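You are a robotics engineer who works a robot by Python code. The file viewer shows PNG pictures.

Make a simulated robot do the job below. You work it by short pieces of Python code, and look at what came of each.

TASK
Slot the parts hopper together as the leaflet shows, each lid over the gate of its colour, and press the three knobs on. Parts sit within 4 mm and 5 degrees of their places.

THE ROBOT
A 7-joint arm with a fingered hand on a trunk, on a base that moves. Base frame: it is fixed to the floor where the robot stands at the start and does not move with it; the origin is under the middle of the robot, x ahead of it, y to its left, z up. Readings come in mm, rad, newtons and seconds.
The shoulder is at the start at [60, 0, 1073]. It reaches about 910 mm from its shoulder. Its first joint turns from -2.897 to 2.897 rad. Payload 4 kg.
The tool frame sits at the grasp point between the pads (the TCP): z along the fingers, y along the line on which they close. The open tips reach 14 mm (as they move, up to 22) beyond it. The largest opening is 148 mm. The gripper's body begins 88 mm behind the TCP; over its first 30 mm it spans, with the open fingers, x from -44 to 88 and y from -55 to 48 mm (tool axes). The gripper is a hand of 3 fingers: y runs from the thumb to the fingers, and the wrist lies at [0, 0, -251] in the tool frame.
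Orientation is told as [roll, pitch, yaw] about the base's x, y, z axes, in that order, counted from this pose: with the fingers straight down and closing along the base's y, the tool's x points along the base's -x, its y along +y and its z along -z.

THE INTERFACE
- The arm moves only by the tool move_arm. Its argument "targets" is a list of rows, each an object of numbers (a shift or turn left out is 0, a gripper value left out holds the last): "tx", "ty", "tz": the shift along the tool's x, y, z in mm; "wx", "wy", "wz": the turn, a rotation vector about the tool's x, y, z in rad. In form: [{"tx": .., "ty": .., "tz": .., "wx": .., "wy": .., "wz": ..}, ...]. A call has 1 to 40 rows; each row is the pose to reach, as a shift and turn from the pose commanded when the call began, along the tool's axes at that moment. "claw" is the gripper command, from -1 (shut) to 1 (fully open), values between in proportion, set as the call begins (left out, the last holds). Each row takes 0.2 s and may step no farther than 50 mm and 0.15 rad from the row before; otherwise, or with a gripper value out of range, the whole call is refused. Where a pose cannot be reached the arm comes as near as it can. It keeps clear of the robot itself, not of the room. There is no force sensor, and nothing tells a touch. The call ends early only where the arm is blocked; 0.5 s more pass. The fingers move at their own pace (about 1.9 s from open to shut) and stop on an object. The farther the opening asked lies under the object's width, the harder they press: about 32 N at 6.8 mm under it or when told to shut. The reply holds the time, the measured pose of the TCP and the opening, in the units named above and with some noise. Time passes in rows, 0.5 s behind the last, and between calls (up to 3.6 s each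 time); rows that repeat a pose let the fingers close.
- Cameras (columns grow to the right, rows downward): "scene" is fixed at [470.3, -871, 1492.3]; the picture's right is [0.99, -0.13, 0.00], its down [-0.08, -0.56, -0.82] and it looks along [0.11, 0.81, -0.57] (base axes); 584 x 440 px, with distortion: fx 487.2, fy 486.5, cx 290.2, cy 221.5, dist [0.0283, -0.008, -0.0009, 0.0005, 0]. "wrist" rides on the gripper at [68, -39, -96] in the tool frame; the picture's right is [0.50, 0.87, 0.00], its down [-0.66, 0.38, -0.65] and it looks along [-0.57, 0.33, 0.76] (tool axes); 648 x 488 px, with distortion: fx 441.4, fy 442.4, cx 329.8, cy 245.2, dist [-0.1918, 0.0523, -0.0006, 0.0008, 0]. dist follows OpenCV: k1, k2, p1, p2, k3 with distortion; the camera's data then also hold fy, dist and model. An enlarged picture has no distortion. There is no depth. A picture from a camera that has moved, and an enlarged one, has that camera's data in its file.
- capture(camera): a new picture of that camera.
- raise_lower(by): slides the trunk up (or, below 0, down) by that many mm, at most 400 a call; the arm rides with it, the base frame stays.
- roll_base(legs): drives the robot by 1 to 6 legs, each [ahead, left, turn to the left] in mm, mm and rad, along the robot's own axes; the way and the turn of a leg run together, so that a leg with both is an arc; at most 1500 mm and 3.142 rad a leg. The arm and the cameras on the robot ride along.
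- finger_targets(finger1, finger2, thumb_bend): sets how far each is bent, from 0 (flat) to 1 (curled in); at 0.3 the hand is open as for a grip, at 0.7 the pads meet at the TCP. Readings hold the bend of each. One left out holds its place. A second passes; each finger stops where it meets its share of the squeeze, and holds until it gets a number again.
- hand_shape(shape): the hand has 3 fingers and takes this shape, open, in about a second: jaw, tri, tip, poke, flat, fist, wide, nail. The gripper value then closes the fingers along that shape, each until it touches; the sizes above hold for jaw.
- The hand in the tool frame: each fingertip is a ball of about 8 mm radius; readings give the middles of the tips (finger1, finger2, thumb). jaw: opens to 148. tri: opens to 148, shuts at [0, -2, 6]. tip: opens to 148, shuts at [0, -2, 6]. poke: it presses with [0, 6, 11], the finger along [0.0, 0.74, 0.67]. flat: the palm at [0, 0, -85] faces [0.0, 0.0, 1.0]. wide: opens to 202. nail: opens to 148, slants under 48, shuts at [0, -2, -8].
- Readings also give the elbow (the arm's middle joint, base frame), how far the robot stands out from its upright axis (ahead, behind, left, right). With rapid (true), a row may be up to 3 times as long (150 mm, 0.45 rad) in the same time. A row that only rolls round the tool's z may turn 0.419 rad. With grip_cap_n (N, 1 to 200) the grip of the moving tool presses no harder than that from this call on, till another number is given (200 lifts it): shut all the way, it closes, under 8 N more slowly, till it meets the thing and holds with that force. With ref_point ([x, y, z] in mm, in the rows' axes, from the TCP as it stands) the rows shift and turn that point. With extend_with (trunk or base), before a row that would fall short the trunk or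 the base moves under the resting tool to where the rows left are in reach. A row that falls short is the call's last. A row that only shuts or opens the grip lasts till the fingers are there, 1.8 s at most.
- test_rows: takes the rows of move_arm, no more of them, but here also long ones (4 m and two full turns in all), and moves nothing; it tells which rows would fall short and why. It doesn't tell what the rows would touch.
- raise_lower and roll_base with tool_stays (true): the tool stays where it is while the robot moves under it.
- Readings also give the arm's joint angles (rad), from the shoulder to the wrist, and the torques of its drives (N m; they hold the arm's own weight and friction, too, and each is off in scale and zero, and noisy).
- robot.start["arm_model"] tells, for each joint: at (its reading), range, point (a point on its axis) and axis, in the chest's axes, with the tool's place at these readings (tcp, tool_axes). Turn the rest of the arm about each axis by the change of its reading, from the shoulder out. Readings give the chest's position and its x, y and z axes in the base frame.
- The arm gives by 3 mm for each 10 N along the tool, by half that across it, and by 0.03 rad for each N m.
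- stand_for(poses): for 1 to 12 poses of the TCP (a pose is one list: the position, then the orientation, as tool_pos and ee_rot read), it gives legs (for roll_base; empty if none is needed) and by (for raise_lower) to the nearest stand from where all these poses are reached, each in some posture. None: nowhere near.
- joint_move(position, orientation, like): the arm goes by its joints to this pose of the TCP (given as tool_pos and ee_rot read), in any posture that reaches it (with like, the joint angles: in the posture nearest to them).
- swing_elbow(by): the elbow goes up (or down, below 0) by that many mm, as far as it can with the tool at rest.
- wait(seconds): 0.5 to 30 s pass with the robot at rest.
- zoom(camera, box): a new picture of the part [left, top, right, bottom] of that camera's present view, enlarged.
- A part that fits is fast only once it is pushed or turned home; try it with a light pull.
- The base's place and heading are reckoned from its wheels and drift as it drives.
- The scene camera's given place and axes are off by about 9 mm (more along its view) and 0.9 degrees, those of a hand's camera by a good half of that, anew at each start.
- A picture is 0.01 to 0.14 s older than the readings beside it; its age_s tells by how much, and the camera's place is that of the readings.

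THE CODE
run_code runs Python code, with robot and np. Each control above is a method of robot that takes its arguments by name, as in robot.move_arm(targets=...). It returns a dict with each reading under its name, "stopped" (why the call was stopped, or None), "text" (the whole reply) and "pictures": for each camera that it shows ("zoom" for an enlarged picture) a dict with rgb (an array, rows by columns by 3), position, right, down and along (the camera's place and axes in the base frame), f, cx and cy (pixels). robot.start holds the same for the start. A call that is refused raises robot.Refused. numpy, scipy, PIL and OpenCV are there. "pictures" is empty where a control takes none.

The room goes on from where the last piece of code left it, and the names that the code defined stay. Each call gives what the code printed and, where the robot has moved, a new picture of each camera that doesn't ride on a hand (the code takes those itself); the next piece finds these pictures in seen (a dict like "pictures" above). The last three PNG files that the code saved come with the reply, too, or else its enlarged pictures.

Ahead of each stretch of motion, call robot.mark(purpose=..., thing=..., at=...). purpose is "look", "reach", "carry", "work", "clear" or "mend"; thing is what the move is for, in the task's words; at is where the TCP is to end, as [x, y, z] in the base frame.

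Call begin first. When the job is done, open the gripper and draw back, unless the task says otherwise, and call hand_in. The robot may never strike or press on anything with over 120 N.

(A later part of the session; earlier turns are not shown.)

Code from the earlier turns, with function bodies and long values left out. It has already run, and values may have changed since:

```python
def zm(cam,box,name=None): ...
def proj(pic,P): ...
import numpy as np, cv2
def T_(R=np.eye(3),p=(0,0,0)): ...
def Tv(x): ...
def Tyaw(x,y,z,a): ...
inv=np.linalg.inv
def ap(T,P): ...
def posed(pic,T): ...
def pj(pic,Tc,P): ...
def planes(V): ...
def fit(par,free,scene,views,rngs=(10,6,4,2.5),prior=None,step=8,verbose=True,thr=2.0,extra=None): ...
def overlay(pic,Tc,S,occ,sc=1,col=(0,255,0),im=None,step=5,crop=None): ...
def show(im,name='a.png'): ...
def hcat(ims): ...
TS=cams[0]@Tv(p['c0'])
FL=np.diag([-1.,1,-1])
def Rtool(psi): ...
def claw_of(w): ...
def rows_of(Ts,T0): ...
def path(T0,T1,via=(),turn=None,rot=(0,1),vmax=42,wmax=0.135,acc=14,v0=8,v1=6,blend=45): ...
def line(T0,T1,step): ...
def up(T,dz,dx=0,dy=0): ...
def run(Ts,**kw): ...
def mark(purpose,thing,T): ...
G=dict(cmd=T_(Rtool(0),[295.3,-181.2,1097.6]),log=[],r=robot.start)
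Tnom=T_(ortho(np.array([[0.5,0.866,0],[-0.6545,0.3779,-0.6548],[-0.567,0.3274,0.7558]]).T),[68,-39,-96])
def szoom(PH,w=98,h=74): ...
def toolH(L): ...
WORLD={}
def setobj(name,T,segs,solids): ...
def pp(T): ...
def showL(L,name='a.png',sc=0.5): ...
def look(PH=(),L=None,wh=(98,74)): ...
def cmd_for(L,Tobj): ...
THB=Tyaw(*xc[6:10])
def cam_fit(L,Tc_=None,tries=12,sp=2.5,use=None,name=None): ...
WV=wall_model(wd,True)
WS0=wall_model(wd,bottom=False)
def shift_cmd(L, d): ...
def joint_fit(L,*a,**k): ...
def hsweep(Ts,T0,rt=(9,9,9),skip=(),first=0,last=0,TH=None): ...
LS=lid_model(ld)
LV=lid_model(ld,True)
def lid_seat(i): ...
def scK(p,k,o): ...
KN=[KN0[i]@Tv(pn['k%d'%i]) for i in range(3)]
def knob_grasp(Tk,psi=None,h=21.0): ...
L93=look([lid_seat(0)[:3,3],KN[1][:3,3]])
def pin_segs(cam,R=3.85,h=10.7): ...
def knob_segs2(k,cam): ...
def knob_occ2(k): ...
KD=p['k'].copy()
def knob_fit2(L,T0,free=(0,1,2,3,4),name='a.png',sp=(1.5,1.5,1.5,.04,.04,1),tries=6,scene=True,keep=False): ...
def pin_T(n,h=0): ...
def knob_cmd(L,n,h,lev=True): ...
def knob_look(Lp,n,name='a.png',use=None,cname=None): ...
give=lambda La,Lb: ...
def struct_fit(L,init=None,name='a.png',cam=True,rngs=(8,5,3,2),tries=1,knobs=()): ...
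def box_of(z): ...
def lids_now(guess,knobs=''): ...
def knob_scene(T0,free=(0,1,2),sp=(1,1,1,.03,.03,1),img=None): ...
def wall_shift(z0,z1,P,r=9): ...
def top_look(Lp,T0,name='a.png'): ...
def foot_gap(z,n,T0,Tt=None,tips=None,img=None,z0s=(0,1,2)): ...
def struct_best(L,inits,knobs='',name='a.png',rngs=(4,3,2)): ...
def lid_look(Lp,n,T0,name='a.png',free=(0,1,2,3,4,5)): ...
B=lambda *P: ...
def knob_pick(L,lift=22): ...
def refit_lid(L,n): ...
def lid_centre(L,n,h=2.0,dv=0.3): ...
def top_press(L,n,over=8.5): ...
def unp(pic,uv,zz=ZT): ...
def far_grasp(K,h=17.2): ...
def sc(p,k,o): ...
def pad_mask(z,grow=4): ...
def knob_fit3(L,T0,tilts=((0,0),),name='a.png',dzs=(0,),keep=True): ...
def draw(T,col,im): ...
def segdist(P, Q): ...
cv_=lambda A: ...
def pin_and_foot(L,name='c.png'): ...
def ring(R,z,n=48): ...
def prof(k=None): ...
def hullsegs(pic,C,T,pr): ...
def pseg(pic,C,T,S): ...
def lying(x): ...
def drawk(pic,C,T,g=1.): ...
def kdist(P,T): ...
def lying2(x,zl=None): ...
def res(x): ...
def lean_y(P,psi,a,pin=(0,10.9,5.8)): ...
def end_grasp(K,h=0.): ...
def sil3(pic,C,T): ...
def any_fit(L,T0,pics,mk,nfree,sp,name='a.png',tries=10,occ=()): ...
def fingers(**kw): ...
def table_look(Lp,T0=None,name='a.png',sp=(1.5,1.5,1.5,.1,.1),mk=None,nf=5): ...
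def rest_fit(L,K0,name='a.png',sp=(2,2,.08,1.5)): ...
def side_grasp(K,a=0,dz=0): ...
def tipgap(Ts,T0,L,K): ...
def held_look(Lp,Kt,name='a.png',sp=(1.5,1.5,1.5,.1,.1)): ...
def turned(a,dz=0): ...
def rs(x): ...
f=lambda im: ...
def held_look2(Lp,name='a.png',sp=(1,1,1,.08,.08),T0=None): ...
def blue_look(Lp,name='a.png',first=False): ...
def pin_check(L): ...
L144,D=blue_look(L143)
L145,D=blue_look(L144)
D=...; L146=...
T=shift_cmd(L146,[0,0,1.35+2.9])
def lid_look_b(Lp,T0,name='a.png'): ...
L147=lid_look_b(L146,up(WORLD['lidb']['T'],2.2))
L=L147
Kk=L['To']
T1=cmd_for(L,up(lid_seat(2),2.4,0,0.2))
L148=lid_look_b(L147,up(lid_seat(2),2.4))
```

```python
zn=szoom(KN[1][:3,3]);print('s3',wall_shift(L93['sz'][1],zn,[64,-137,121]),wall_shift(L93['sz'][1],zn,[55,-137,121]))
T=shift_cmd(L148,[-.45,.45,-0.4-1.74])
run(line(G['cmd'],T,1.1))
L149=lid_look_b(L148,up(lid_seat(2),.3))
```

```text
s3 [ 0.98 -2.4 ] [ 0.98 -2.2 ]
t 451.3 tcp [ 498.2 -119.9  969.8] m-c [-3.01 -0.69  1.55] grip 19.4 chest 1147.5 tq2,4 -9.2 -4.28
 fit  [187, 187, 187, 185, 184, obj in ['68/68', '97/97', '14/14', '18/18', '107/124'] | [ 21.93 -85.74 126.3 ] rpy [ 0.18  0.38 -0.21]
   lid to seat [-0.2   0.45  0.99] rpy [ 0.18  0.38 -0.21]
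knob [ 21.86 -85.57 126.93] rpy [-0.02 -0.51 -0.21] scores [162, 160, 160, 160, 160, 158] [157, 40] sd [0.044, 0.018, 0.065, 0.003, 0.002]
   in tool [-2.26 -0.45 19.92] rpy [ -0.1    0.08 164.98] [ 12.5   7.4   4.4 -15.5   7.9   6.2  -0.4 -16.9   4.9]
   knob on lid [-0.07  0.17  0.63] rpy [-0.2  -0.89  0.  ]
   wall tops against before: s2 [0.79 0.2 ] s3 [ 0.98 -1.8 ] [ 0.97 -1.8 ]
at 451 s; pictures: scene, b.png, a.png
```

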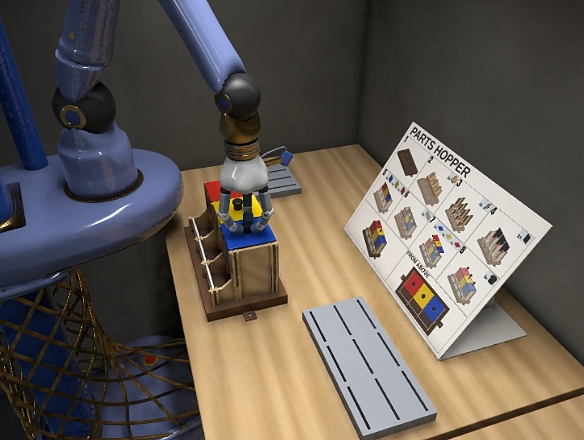

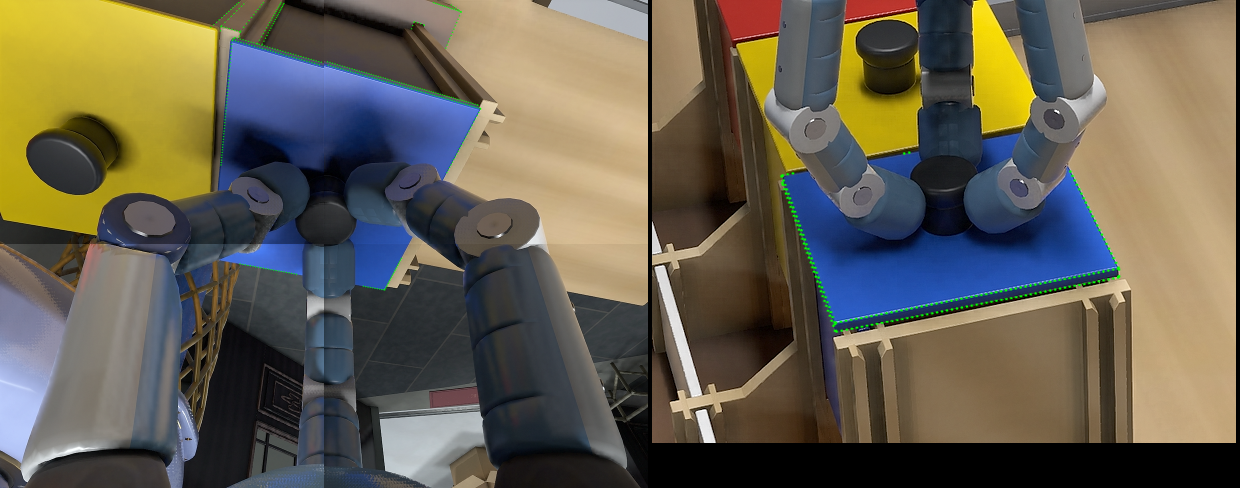

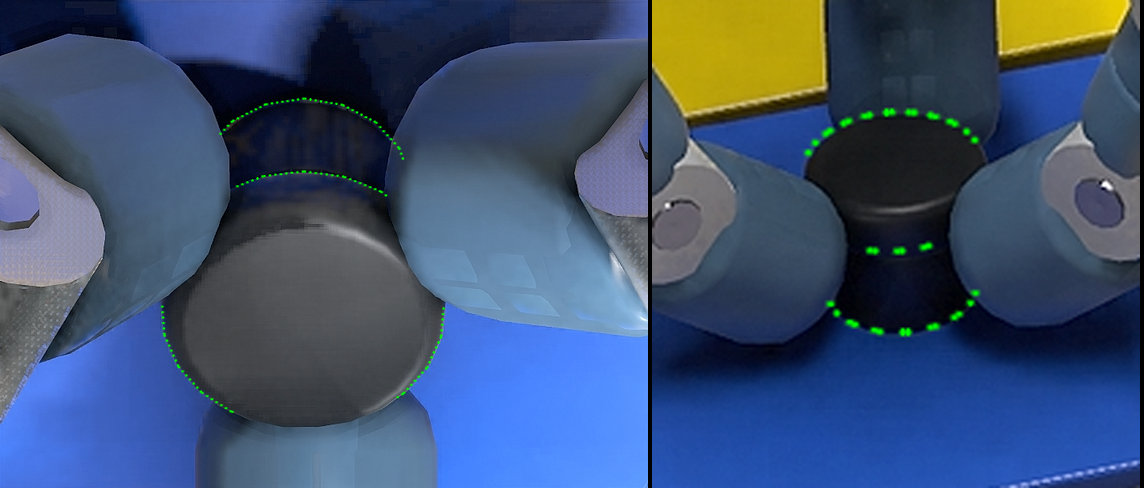

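```python
L=L149;K=L['To'];T0_=shift_cmd(L,(knob_grasp(Tyaw(*K[:3,3],0),h=18.8+15.0)@T_(p=[0,0.2,0]))[:3,3]-toolH(L)[:3,3]);print('to contact',pp(inv(G['cmd'])@T0_))
mark('work','knob',T0_);c=G['cmd'].copy()
run([up(c,.3)],claw=claw_of(32),grip_cap_n=10)
run(path(G['cmd'],up(T0_,8),vmax=8,acc=3,v0=4,v1=4))
L150=look([]);cam_fit(L150,Tc_=L['Tc']@inv(L['cmd']@Tnom)@(L150['cmd']@Tnom),tries=16,sp=1.2,use=['lidb','base']);knob_fit2(L150,K,name=None,tries=6,sp=(1,1,1,.02,.02,1))
K=L150['To'];T0_=shift_cmd(L150,(knob_grasp(Tyaw(*K[:3,3],0),h=18.8+15.0)@T_(p=[0,0.2,0]))[:3,3]-toolH(L150)[:3,3]);d=(inv(G['cmd'])@T0_)[:3,3];print('to contact',d)
assert d[2]>4 and np.linalg.norm(d[:2])<3
run([up(T0_,h) for h in (6.5,5.5,4.5,3.5,2.3)]+line(up(T0_,2.3),up(T0_,-9),2.2),claw=-0.985)
def top_look_b(Lp,T0,name='a.png'):
    L=look([]);cam_fit(L,tries=16,sp=1.5,use=['base','lidb']);print('   tool',pp(toolH(L)@T_(FL)),np.array(L['r']['fingertips']).ravel(),L['r']['joint torques'])
    z=szoom(ap(T0,[0,0,-5]));zn=szoom(KN[1][:3,3]);print('   s2',wall_shift(L93['sz'][1],zn,[-25,-43,121]),'s3',wall_shift(L93['sz'][1],zn,[64,-137,121]))
    show(hcat([zm('wrist',[200,110,460,305])['rgb'],z['rgb']]),name);return L
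L151=top_look_b(L150,WORLD['lidb']['T'])
```

```text
to contact [ -1.97  -0.3  -13.87] rpy [0. 0. 0.]
t 452.5 tcp [ 498.  -119.8  969.4] m-c [-3.21 -0.59  0.85] grip 32.2 chest 1147.5 tq2,4 -9.72 -4.73
t 453.6 tcp [ 497.2 -119.7  992.2] m-c [-1.99 -0.92  2.09] grip 32.4 chest 1147.5 tq2,4 -8.43 -5.27
cam fit scores [118, 115, 115, 114, 114, 114, 113, 113] of 128 corr [ 0.43  0.12 -0.19] [ 0.13 -0.05  0.13] sd [0.22 0.26 0.1 ]
knob [ 21.63 -85.59 126.91] rpy [-0.12  0.28 -0.21] scores [229, 228, 228, 228, 228, 228] [224, 77] sd [0.038, 0.017, 0.062, 0.002, 0.003]
   in tool [-1.15 -0.09 41.85] rpy [ -0.01   1.02 164.85] [ 21.1  12.3   6.6 -21.2  12.    6.5   0.  -23.6   4.2]
to contact [-0.66  0.08  8.06]
t 456.1 tcp [ 497.2 -120.2  984.1] m-c [-1.37 -1.4  11.05] grip 0.0 chest 1146.9 tq2,4 -0.5 1.05
cam fit scores [119, 117, 117, 115, 85, 85, 85, 84] of 124 corr [-0.36 -1.66 -1.02] [-0.15  0.19 -0.19] sd [0.2  0.23 0.13]
   tool [ 21.54 -86.15 159.99] rpy [  0.2    0.78 164.54] [ 6.2  3.2  6.1 -6.3  4.4  5.5 -0.6 -5.8  5.8] [0.81, -0.5, -0.53, 1.05, -0.02, -0.08, -0.01]
   s2 [ 0.8 -0.4] s3 [ 0.98 -2.4 ]
at 456 s; pictures: scene, a.png
```

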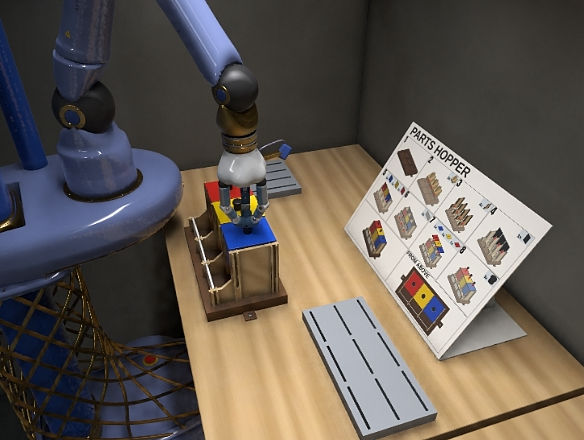

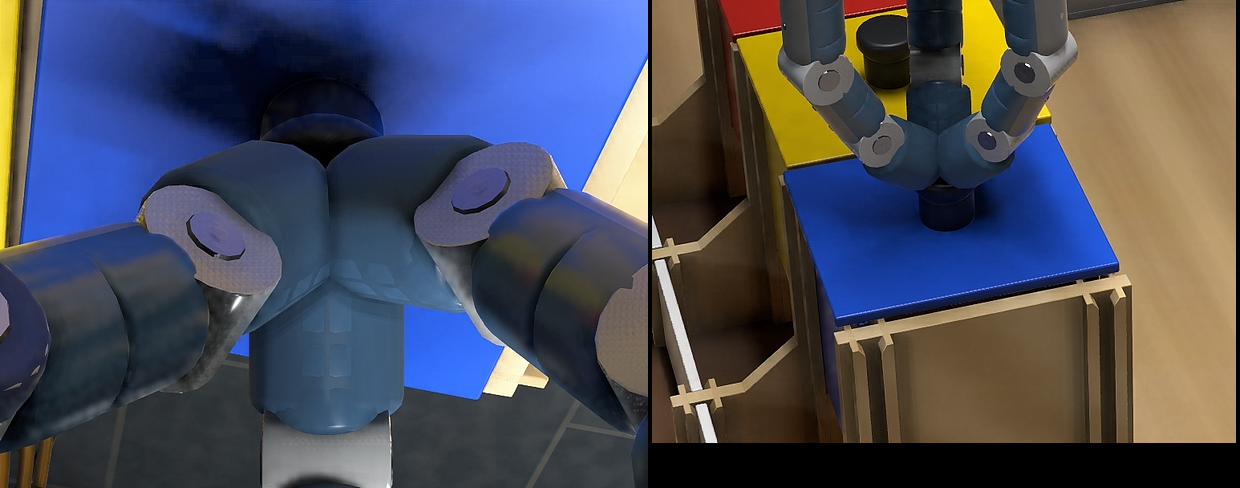

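```python
T=shift_cmd(L151,[0,0,30.0])
mark('clear','knob',T)
run(path(G['cmd'],T,vmax=8,acc=2,v0=3,v1=6))
L152=look([]);cam_fit(L152,tries=16,sp=1.5,use=['base','lidb','lidy','s2'])
zn=szoom(KN[1][:3,3]);print('s2',wall_shift(L93['sz'][1],zn,[-25,-43,121]),'s3',wall_shift(L93['sz'][1],zn,[64,-137,121]),wall_shift(L93['sz'][1],zn,[55,-137,121]))
i0={'w3':[0,0,0.9,.017,0,0],'w2':[0,0,.9,0,0,0],'w1':[0,0,.9,0,0,0],'w0':[0,0,.9,0,0,0],'r':[-.5,-.6,.3,0,0,0],'y':[0,0,.3,0,0,0],'b':[-.4,0,.6,0,0,0]}
p,Tw,Tl=struct_best(L152,[i0,dict(i0,y=[-1,0,.3,0,0,0]),dict(i0,y=[1,.8,.3,0,0,0])],knobs='ryb')
```

```text
t 457.3 tcp [ 494.8 -119.7 1003.8] m-c [-3.77 -0.9   0.75] grip 0.0 chest 1146.9 tq2,4 -8.96 -5.34
cam fit scores [171, 169, 167, 164, 163, 162, 158, 146] of 208 corr [ 0.94 -1.31 -1.48] [-0.21  0.1  -0.28] sd [0.2  0.3  0.13]
s2 [0.78 0.  ] s3 [ 0.98 -1.6 ] [ 0.96 -1.6 ]
3132 3126 3224 fit: ['400/478 in, med 0.15', '747/854 in, med 0.17', '891/974 in, med 0.15', '852/904 in, med 0.17', '347/366 in, med 0.15', '203/238 in, med 0.19', '0/0 in, med 0.00', '0/0 in, med 0.00']
   wall 0 [-0.21  0.23  0.4 ] rpy [-1.    0.18  0.08]
   wall 1 [0.46 0.4  1.06] rpy [0.32 0.05 0.44]
   wall 2 [0.2  0.19 0.93] rpy [-0.06  0.05  0.1 ]
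   wall 3 [-0.18  0.25  0.63] rpy [ 0.78 -0.   -0.03]
   lid r [ 0.3  -0.57  0.2 ] rpy [-0.02  0.32  0.17]
   lid y [1.5  0.88 0.18] rpy [0.29 0.06 0.73]
   lid b [-0.01  1.24  0.36] rpy [ 0.11  0.06 -0.27]
   cam [-1.32 -1.22  0.19] [-0.18  0.16  0.14]
at 457 s; pictures: scene, a.png, b.png
```

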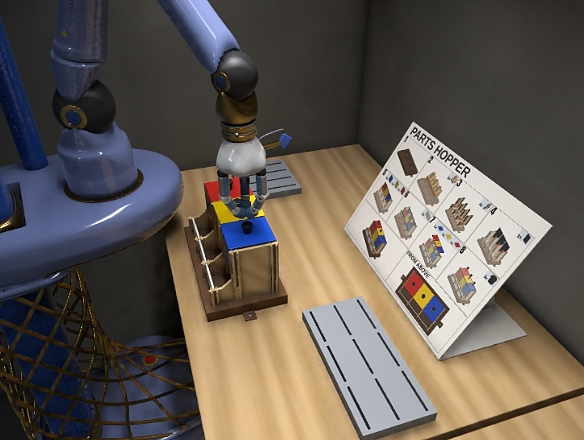

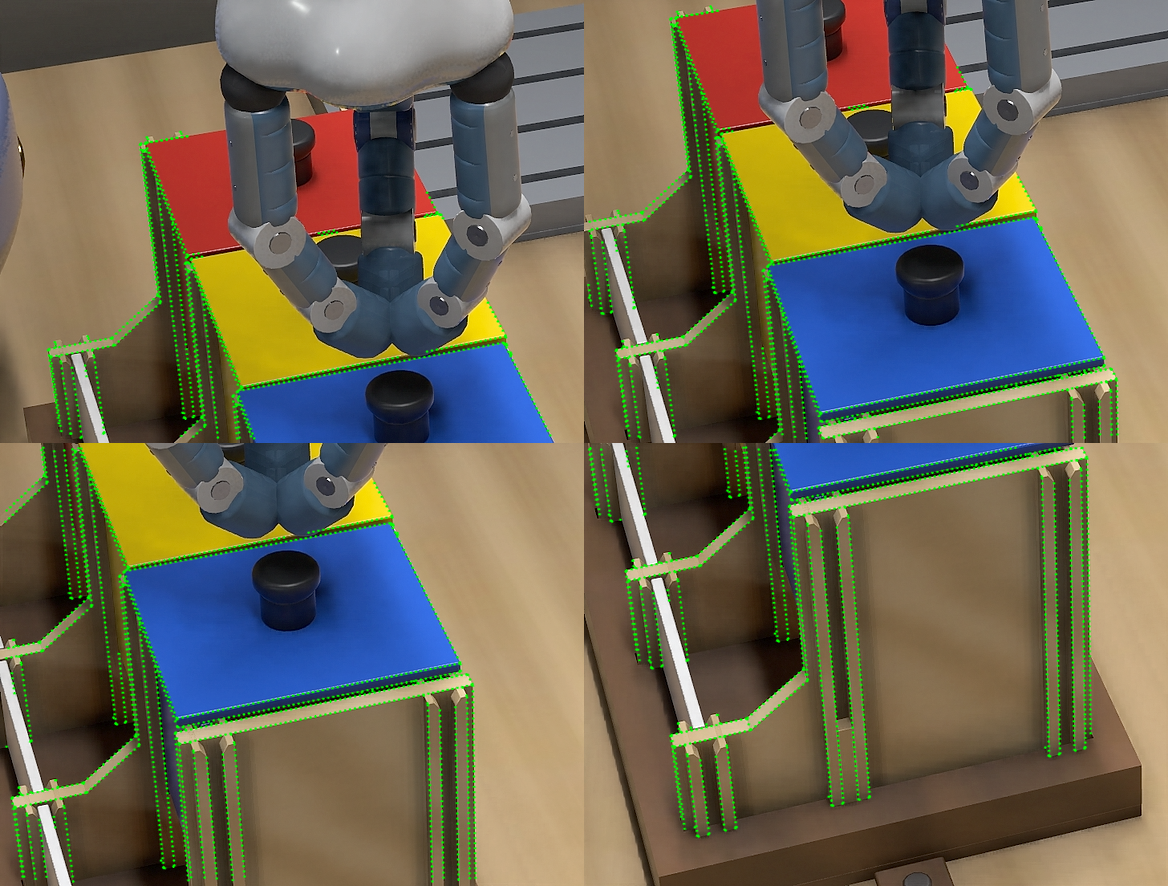

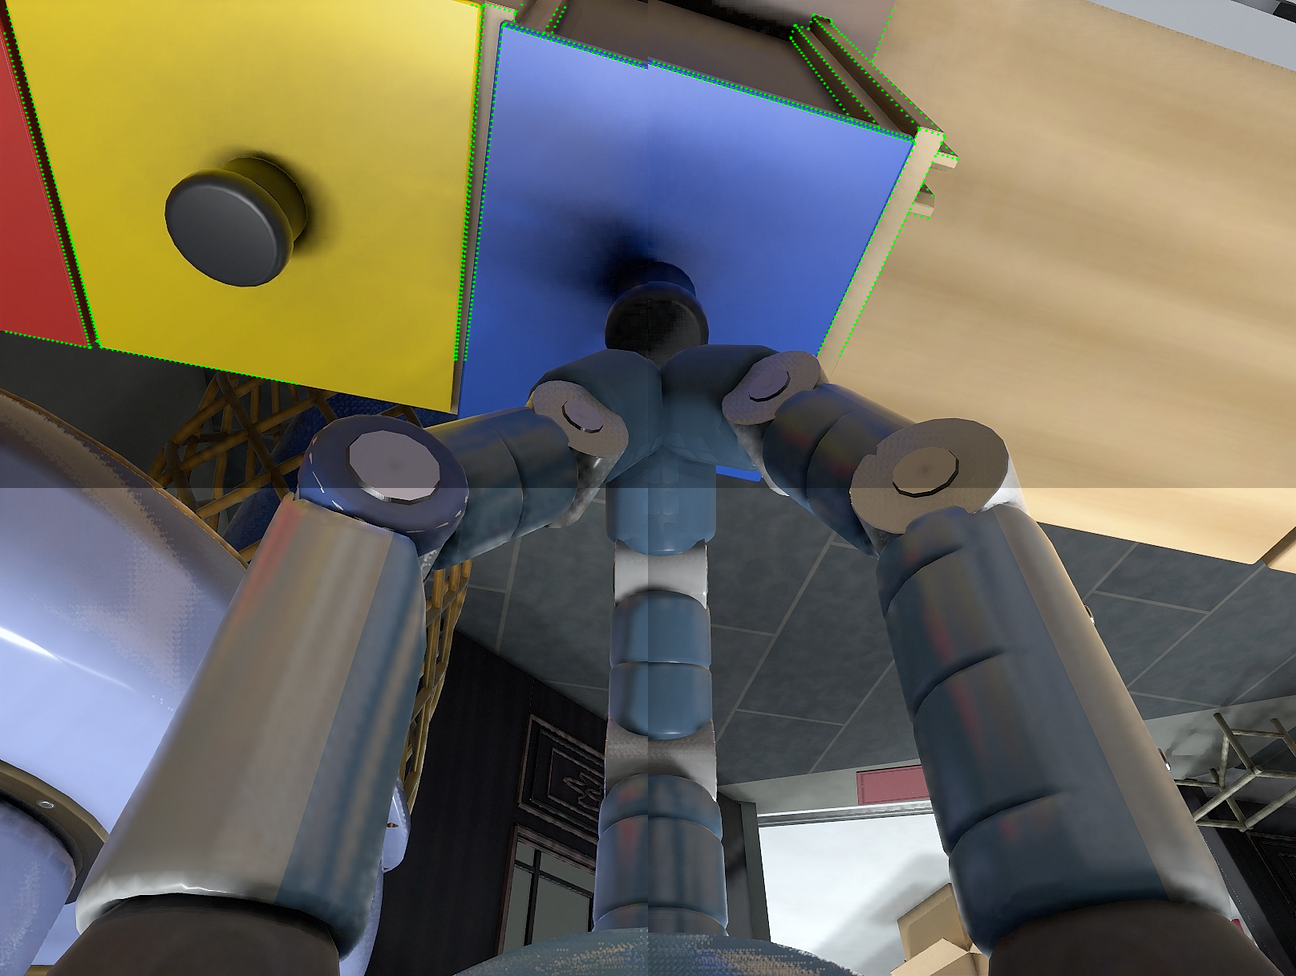

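```python
for n,T in zip('ryb',Tl): setobj('lid'+n,T,LS,list(LV)+knob_occ2(KD))
for i in range(4): setobj('s%d'%i,Tw[i]@T_(p=[0,0,-.9]),WS0,WV) if i==3 else None
Tend=THB@T_(Rtool(np.radians(-205)),[175,20,255]);c=G['cmd'][:3,3]
Ts=path(G['cmd'],Tend,via=[c+[10,5,55]],rot=(.2,1),vmax=36,acc=9,v0=10,v1=6,blend=45)
assert hsweep(Ts,G['cmd'],rt=(82,)*3,first=10)>15
tx=robot.test_rows(targets=rows_of(Ts,G['cmd']))['text'];assert tx.startswith('every row'),tx
mark('clear','parts hopper',Tend);run(Ts,claw=1,grip_cap_n=200)
L153=look([]);cam_fit(L153,tries=16,sp=1.5,use=['base','lidb','lidy','lidr','s2','s1'])
i0={k:v for k,v in p.items() if k[0]!='_' and k!='c'};i1=dict(i0,w0=[0,0,.9,0,0,0])
p2,Tw2,Tl2=struct_best(L153,[i0,i1],knobs='ryb')
```

```text
hand clearance [('lidy', 37.3), ('lidb', 52.8), ('s2', 58.9)]
t 459.6 tcp [ 626.9   11.9 1081.5] m-c [-1.61 -0.93  2.47] grip 147.2 chest 1147.0 tq2,4 -11.76 -6.07
cam fit scores [379, 378, 378, 378, 377, 377, 377, 377] of 418 corr [-1.55 -1.24  0.14] [-0.14  0.12 -0.1 ] sd [0.39 0.26 0.16]
3858 3830 fit: ['535/619 in, med 0.13', '847/954 in, med 0.15', '907/987 in, med 0.15', '844/902 in, med 0.16', '351/355 in, med 0.18', '371/373 in, med 0.11', '109/111 in, med 0.16', '131/133 in, med 0.07']
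   wall 0 [-0.24 -0.46  1.58] rpy [-0.26  0.02  0.39]
   wall 1 [ 0.35 -0.29  1.2 ] rpy [0.02 0.13 0.19]
   wall 2 [0.17 0.   1.02] rpy [-0.07  0.06  0.05]
   wall 3 [-0.19  0.24  0.72] rpy [ 0.83 -0.01  0.02]
   lid r [ 0.29 -0.62  0.36] rpy [ 0.15 -0.01  0.24]
   lid y [1.5  0.6  0.27] rpy [0.22 0.01 0.78]
   lid b [-0.13  1.91  0.3 ] rpy [ 0.12  0.04 -0.29]
   cam [-0.12  0.41  0.24] [ 0.06  0.03 -0.05]
at 460 s; pictures: scene, a.png, b.png
```

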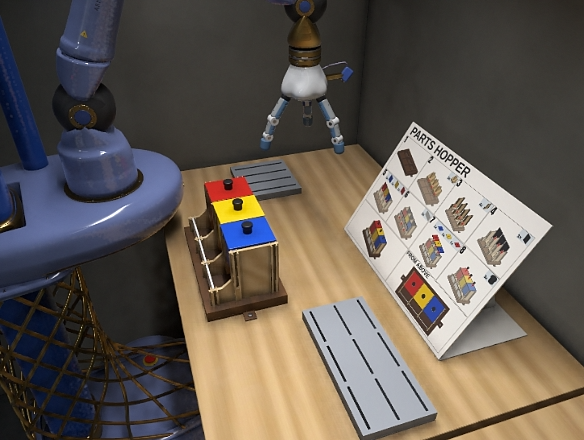

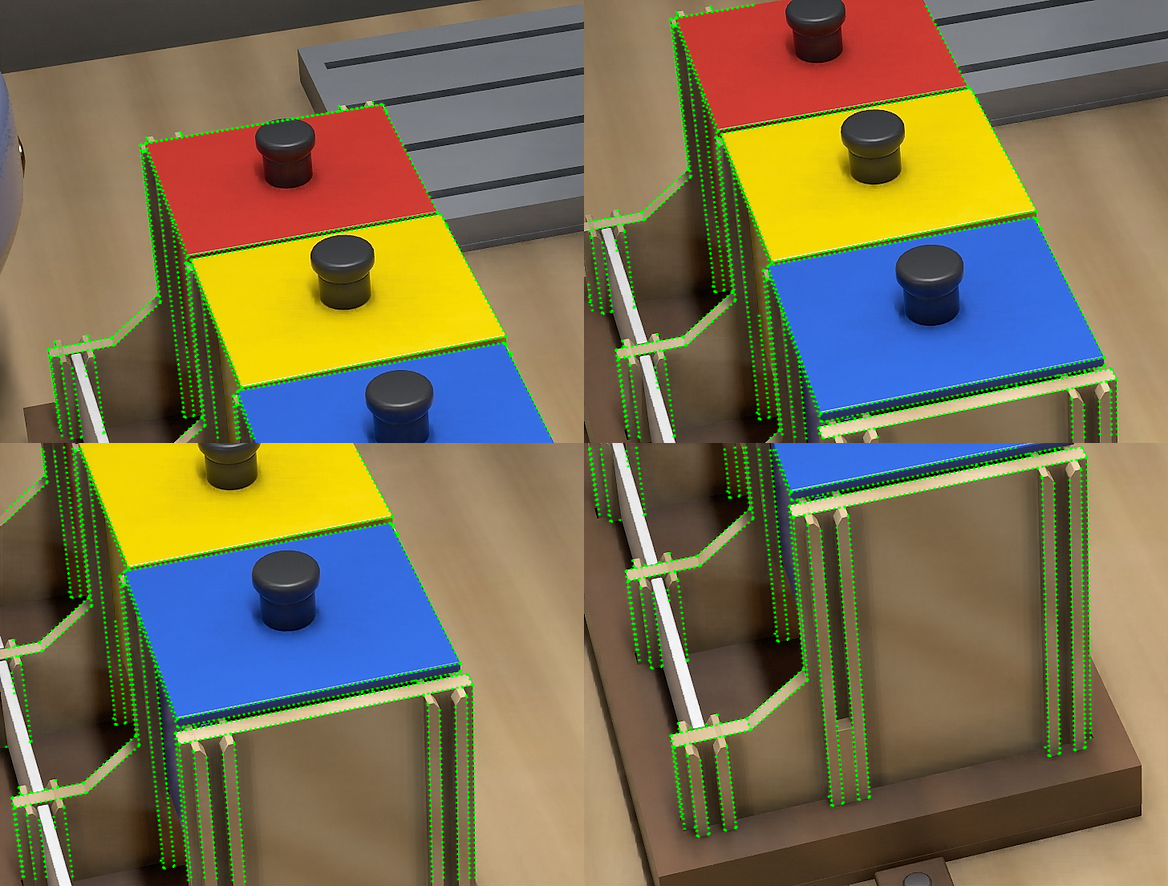

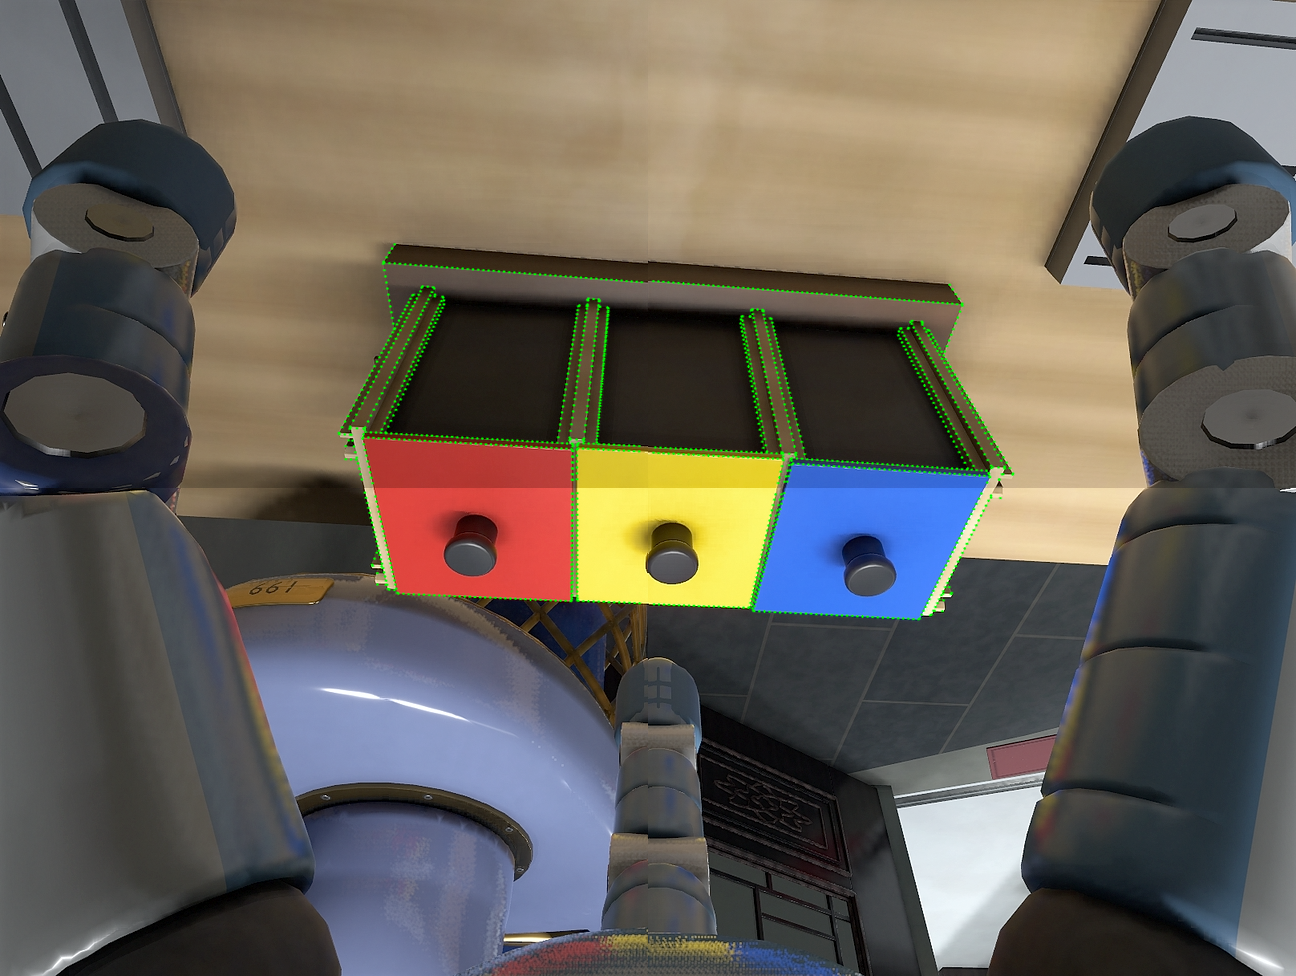

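```python
Tc=L153['Tc']@Tv(p2['c']);M9=T_(p=[0,0,15.])
for n,T in zip('ryb',Tl2):
    q=proj(posed(L153['full'],Tc),ap(T,[0,0,9])) if 0 else None
    s=szoom(ap(T,[0,0,9]));pics=[t for t in L153['tiles']]+[s]
    def sc(p,k,o):
        K=T@Tv(p['o']);C=Tc if k<4 else TS
        return C,ap(K,knob_segs2(KD,ap(inv(K),C[:3,3]))),[planes(ap(K,v)) for v in knob_occ2(KD)] if o else []
    G['margin']=1
    try: pk=fit(dict(o=np.r_[0,0,.6,0,0,0]),[('o',[0,1,2,3,4])],sc,pics,rngs=(4,3,2),step=3,prior={'o':(0,np.r_[1,1,2,.05,.05,1])},verbose=False)
    finally: G['margin']=5
    print(n,'knob on lid',pk['o'][:3].round(2),np.degrees(pk['o'][3:5]).round(1),[int((abs(o[2])<1).sum()) for o in pk['_obs']],[len(o[2]) for o in pk['_obs']])
z0=szoom(KN[1][:3,3]);f0=szoom([-45,0,45],110,83)
r=robot.wait(seconds=3);G['r']=r
z1=szoom(KN[1][:3,3]);f1=szoom([-45,0,45],110,83);f2=szoom([-45,-90,45],110,83)
g=lambda z:cv2.cvtColor(z['rgb'],cv2.COLOR_RGB2GRAY).astype(np.float32)
for nm,(x,y) in {'blue knob':(215,275),'yellow knob':(158,165),'red knob':(100,45)}.items():
    a,b=g(z0)[max(y-50,0):y+50,x-50:x+50],g(z1)[max(y-50,0):y+50,x-50:x+50];print(nm,'shift px in 3 s',np.round(cv2.phaseCorrelate(a,b)[0],2))
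gm=lambda z:(255*(z['rgb']/255.)**.6).astype(np.uint8)
show(np.vstack([np.hstack([gm(L93['sz'][0]),gm(szoom(lid_seat(0)[:3,3]))]),np.hstack([gm(f1),gm(f2)])]),'a.png')
show(zm('scene',[340,115,560,365])['rgb'],'b.png')
```

```text
r knob on lid [-0.15  0.17  0.44] [0.3 0.8] [0, 0, 70, 0, 76] [0, 0, 72, 0, 88]
y knob on lid [-0.15  0.25  0.45] [0.2 1. ] [0, 0, 0, 53, 74] [0, 0, 0, 54, 90]
b knob on lid [-0.17 -0.02  0.49] [-0.8  0.8] [0, 0, 0, 72, 81] [0, 0, 0, 74, 89]
blue knob shift px in 3 s [ 0.   -0.03]
yellow knob shift px in 3 s [ 0.   -0.01]
red knob shift px in 3 s [-0.01  0.02]
at 463 s; pictures: scene, a.png, b.png
```

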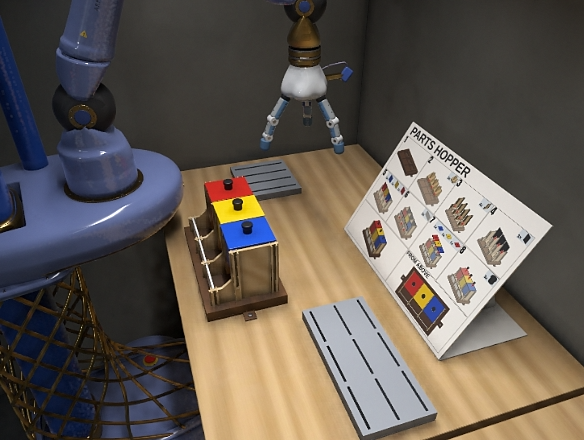

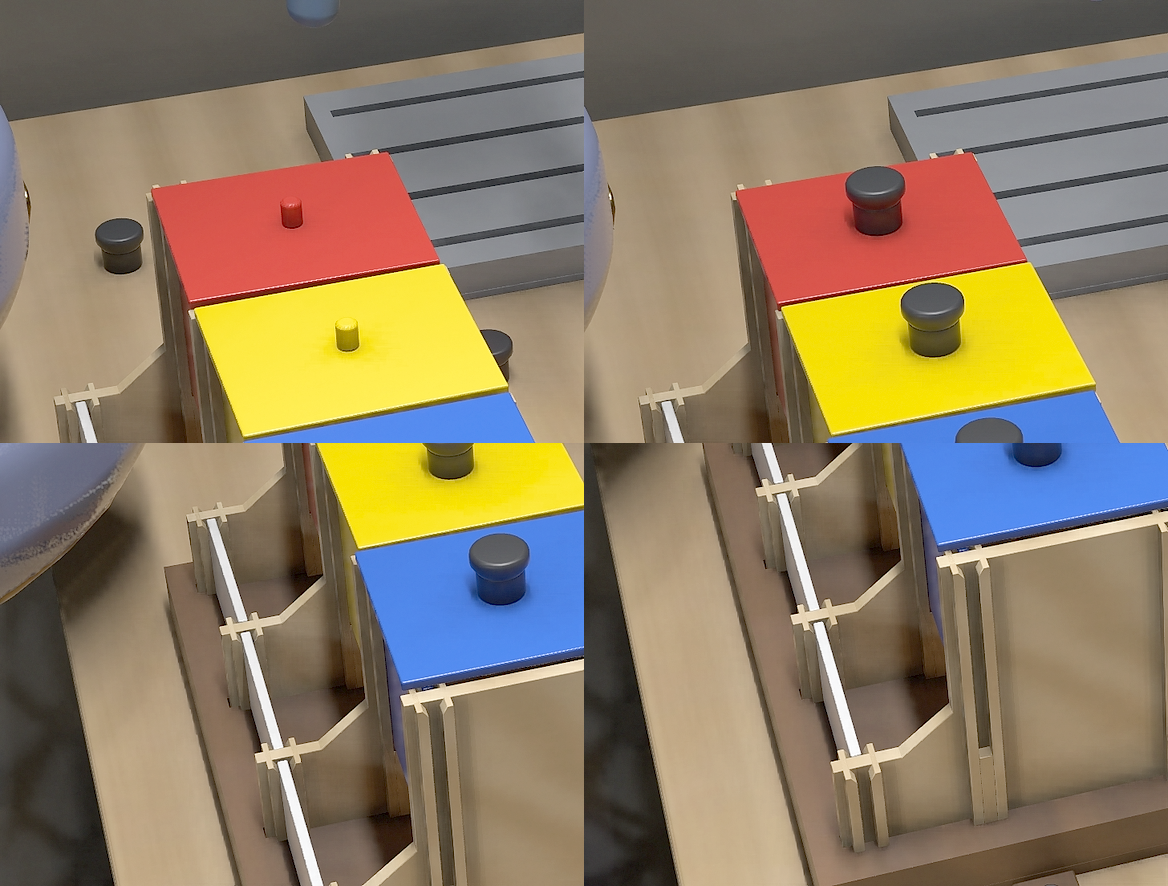

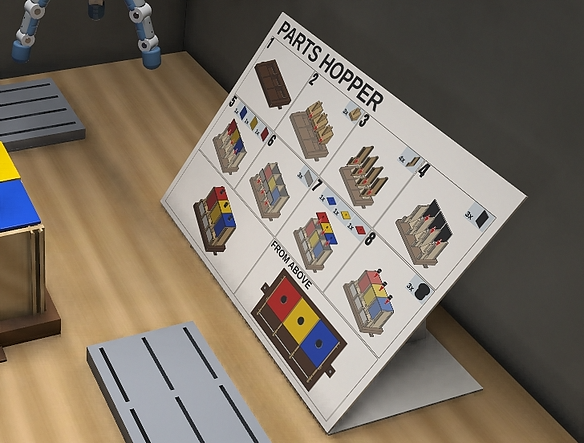

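```python
def same_box(z):
    for P in ([22,0,130],[22,86,130],[22,-86,130],[22,0,135],[22,86,135],[22,-86,135]):
        n=szoom(np.array(P,float)+[.13,0,.31])
        if abs(n['cx']-z['cx'])<.1 and abs(n['cy']-z['cy'])<.1: return n
    return None
olds=[(k,z) for k in ('L85','L86','L90','L92','L81','L80','L79','L78') if k in globals() for z in globals()[k].get('sz',[])]
rows=[]
for name,P in (('rampL',[-22,118,18]),('rampM',[-22,32,18]),('rampR',[-22,-54,18])):
    n=szoom(np.array(P,float));qn=pj(n,TS,np.array([P],float))[0];done=False
    for k,z in olds:
        q=pj(z,TS,np.array([P],float))[0]
        if 50<q[0]<534 and 70<q[1]<393 and abs(z['f']-n['f'])<5:
            cr=lambda im,q:cv2.resize((255*(cv2.getRectSubPix(im['rgb'],(100,120),(q[0],q[1]-10))/255.)**.5).astype(np.uint8),(300,360),interpolation=cv2.INTER_CUBIC)
            rows.append(np.vstack([cr(z,q),cr(n,qn)]));print(name,k);done=True;break
    if not done: print(name,'no earlier picture')
SS=np.concatenate([WORLD[n]['S'] for n in ('rampA','rampB','rampC')]);OO=sum([WORLD[n]['O'] for n in WORLD],[])
z=szoom([-25,30,25],98,74);z['rgb']=(255*(z['rgb']/255.)**.5).astype(np.uint8)
show(hcat(rows+[cv2.resize(np.asarray(overlay(z,TS,SS,OO))[:,120:460],None,fx=1.6,fy=1.6,interpolation=cv2.INTER_CUBIC)]),'a.png')
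```

```text
rampL L85
rampM L80
rampR no earlier picture
at 463 s; pictures: a.png
```

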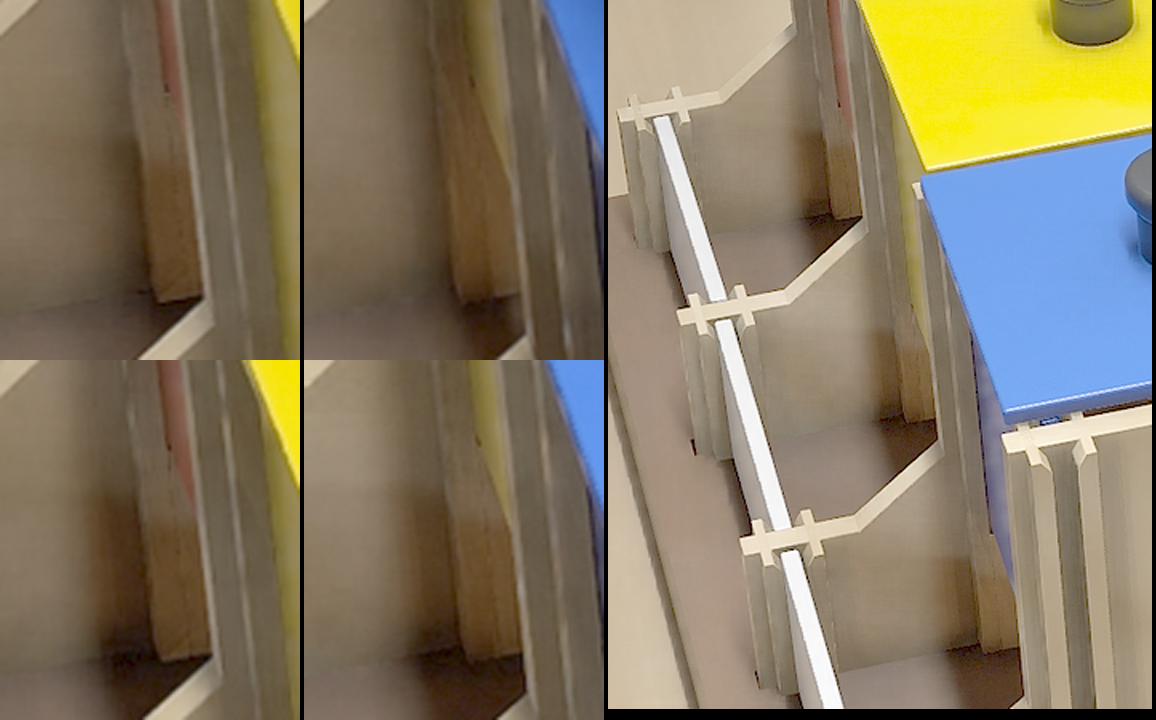

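Request:
hand_in()

```text
Handed in.
```

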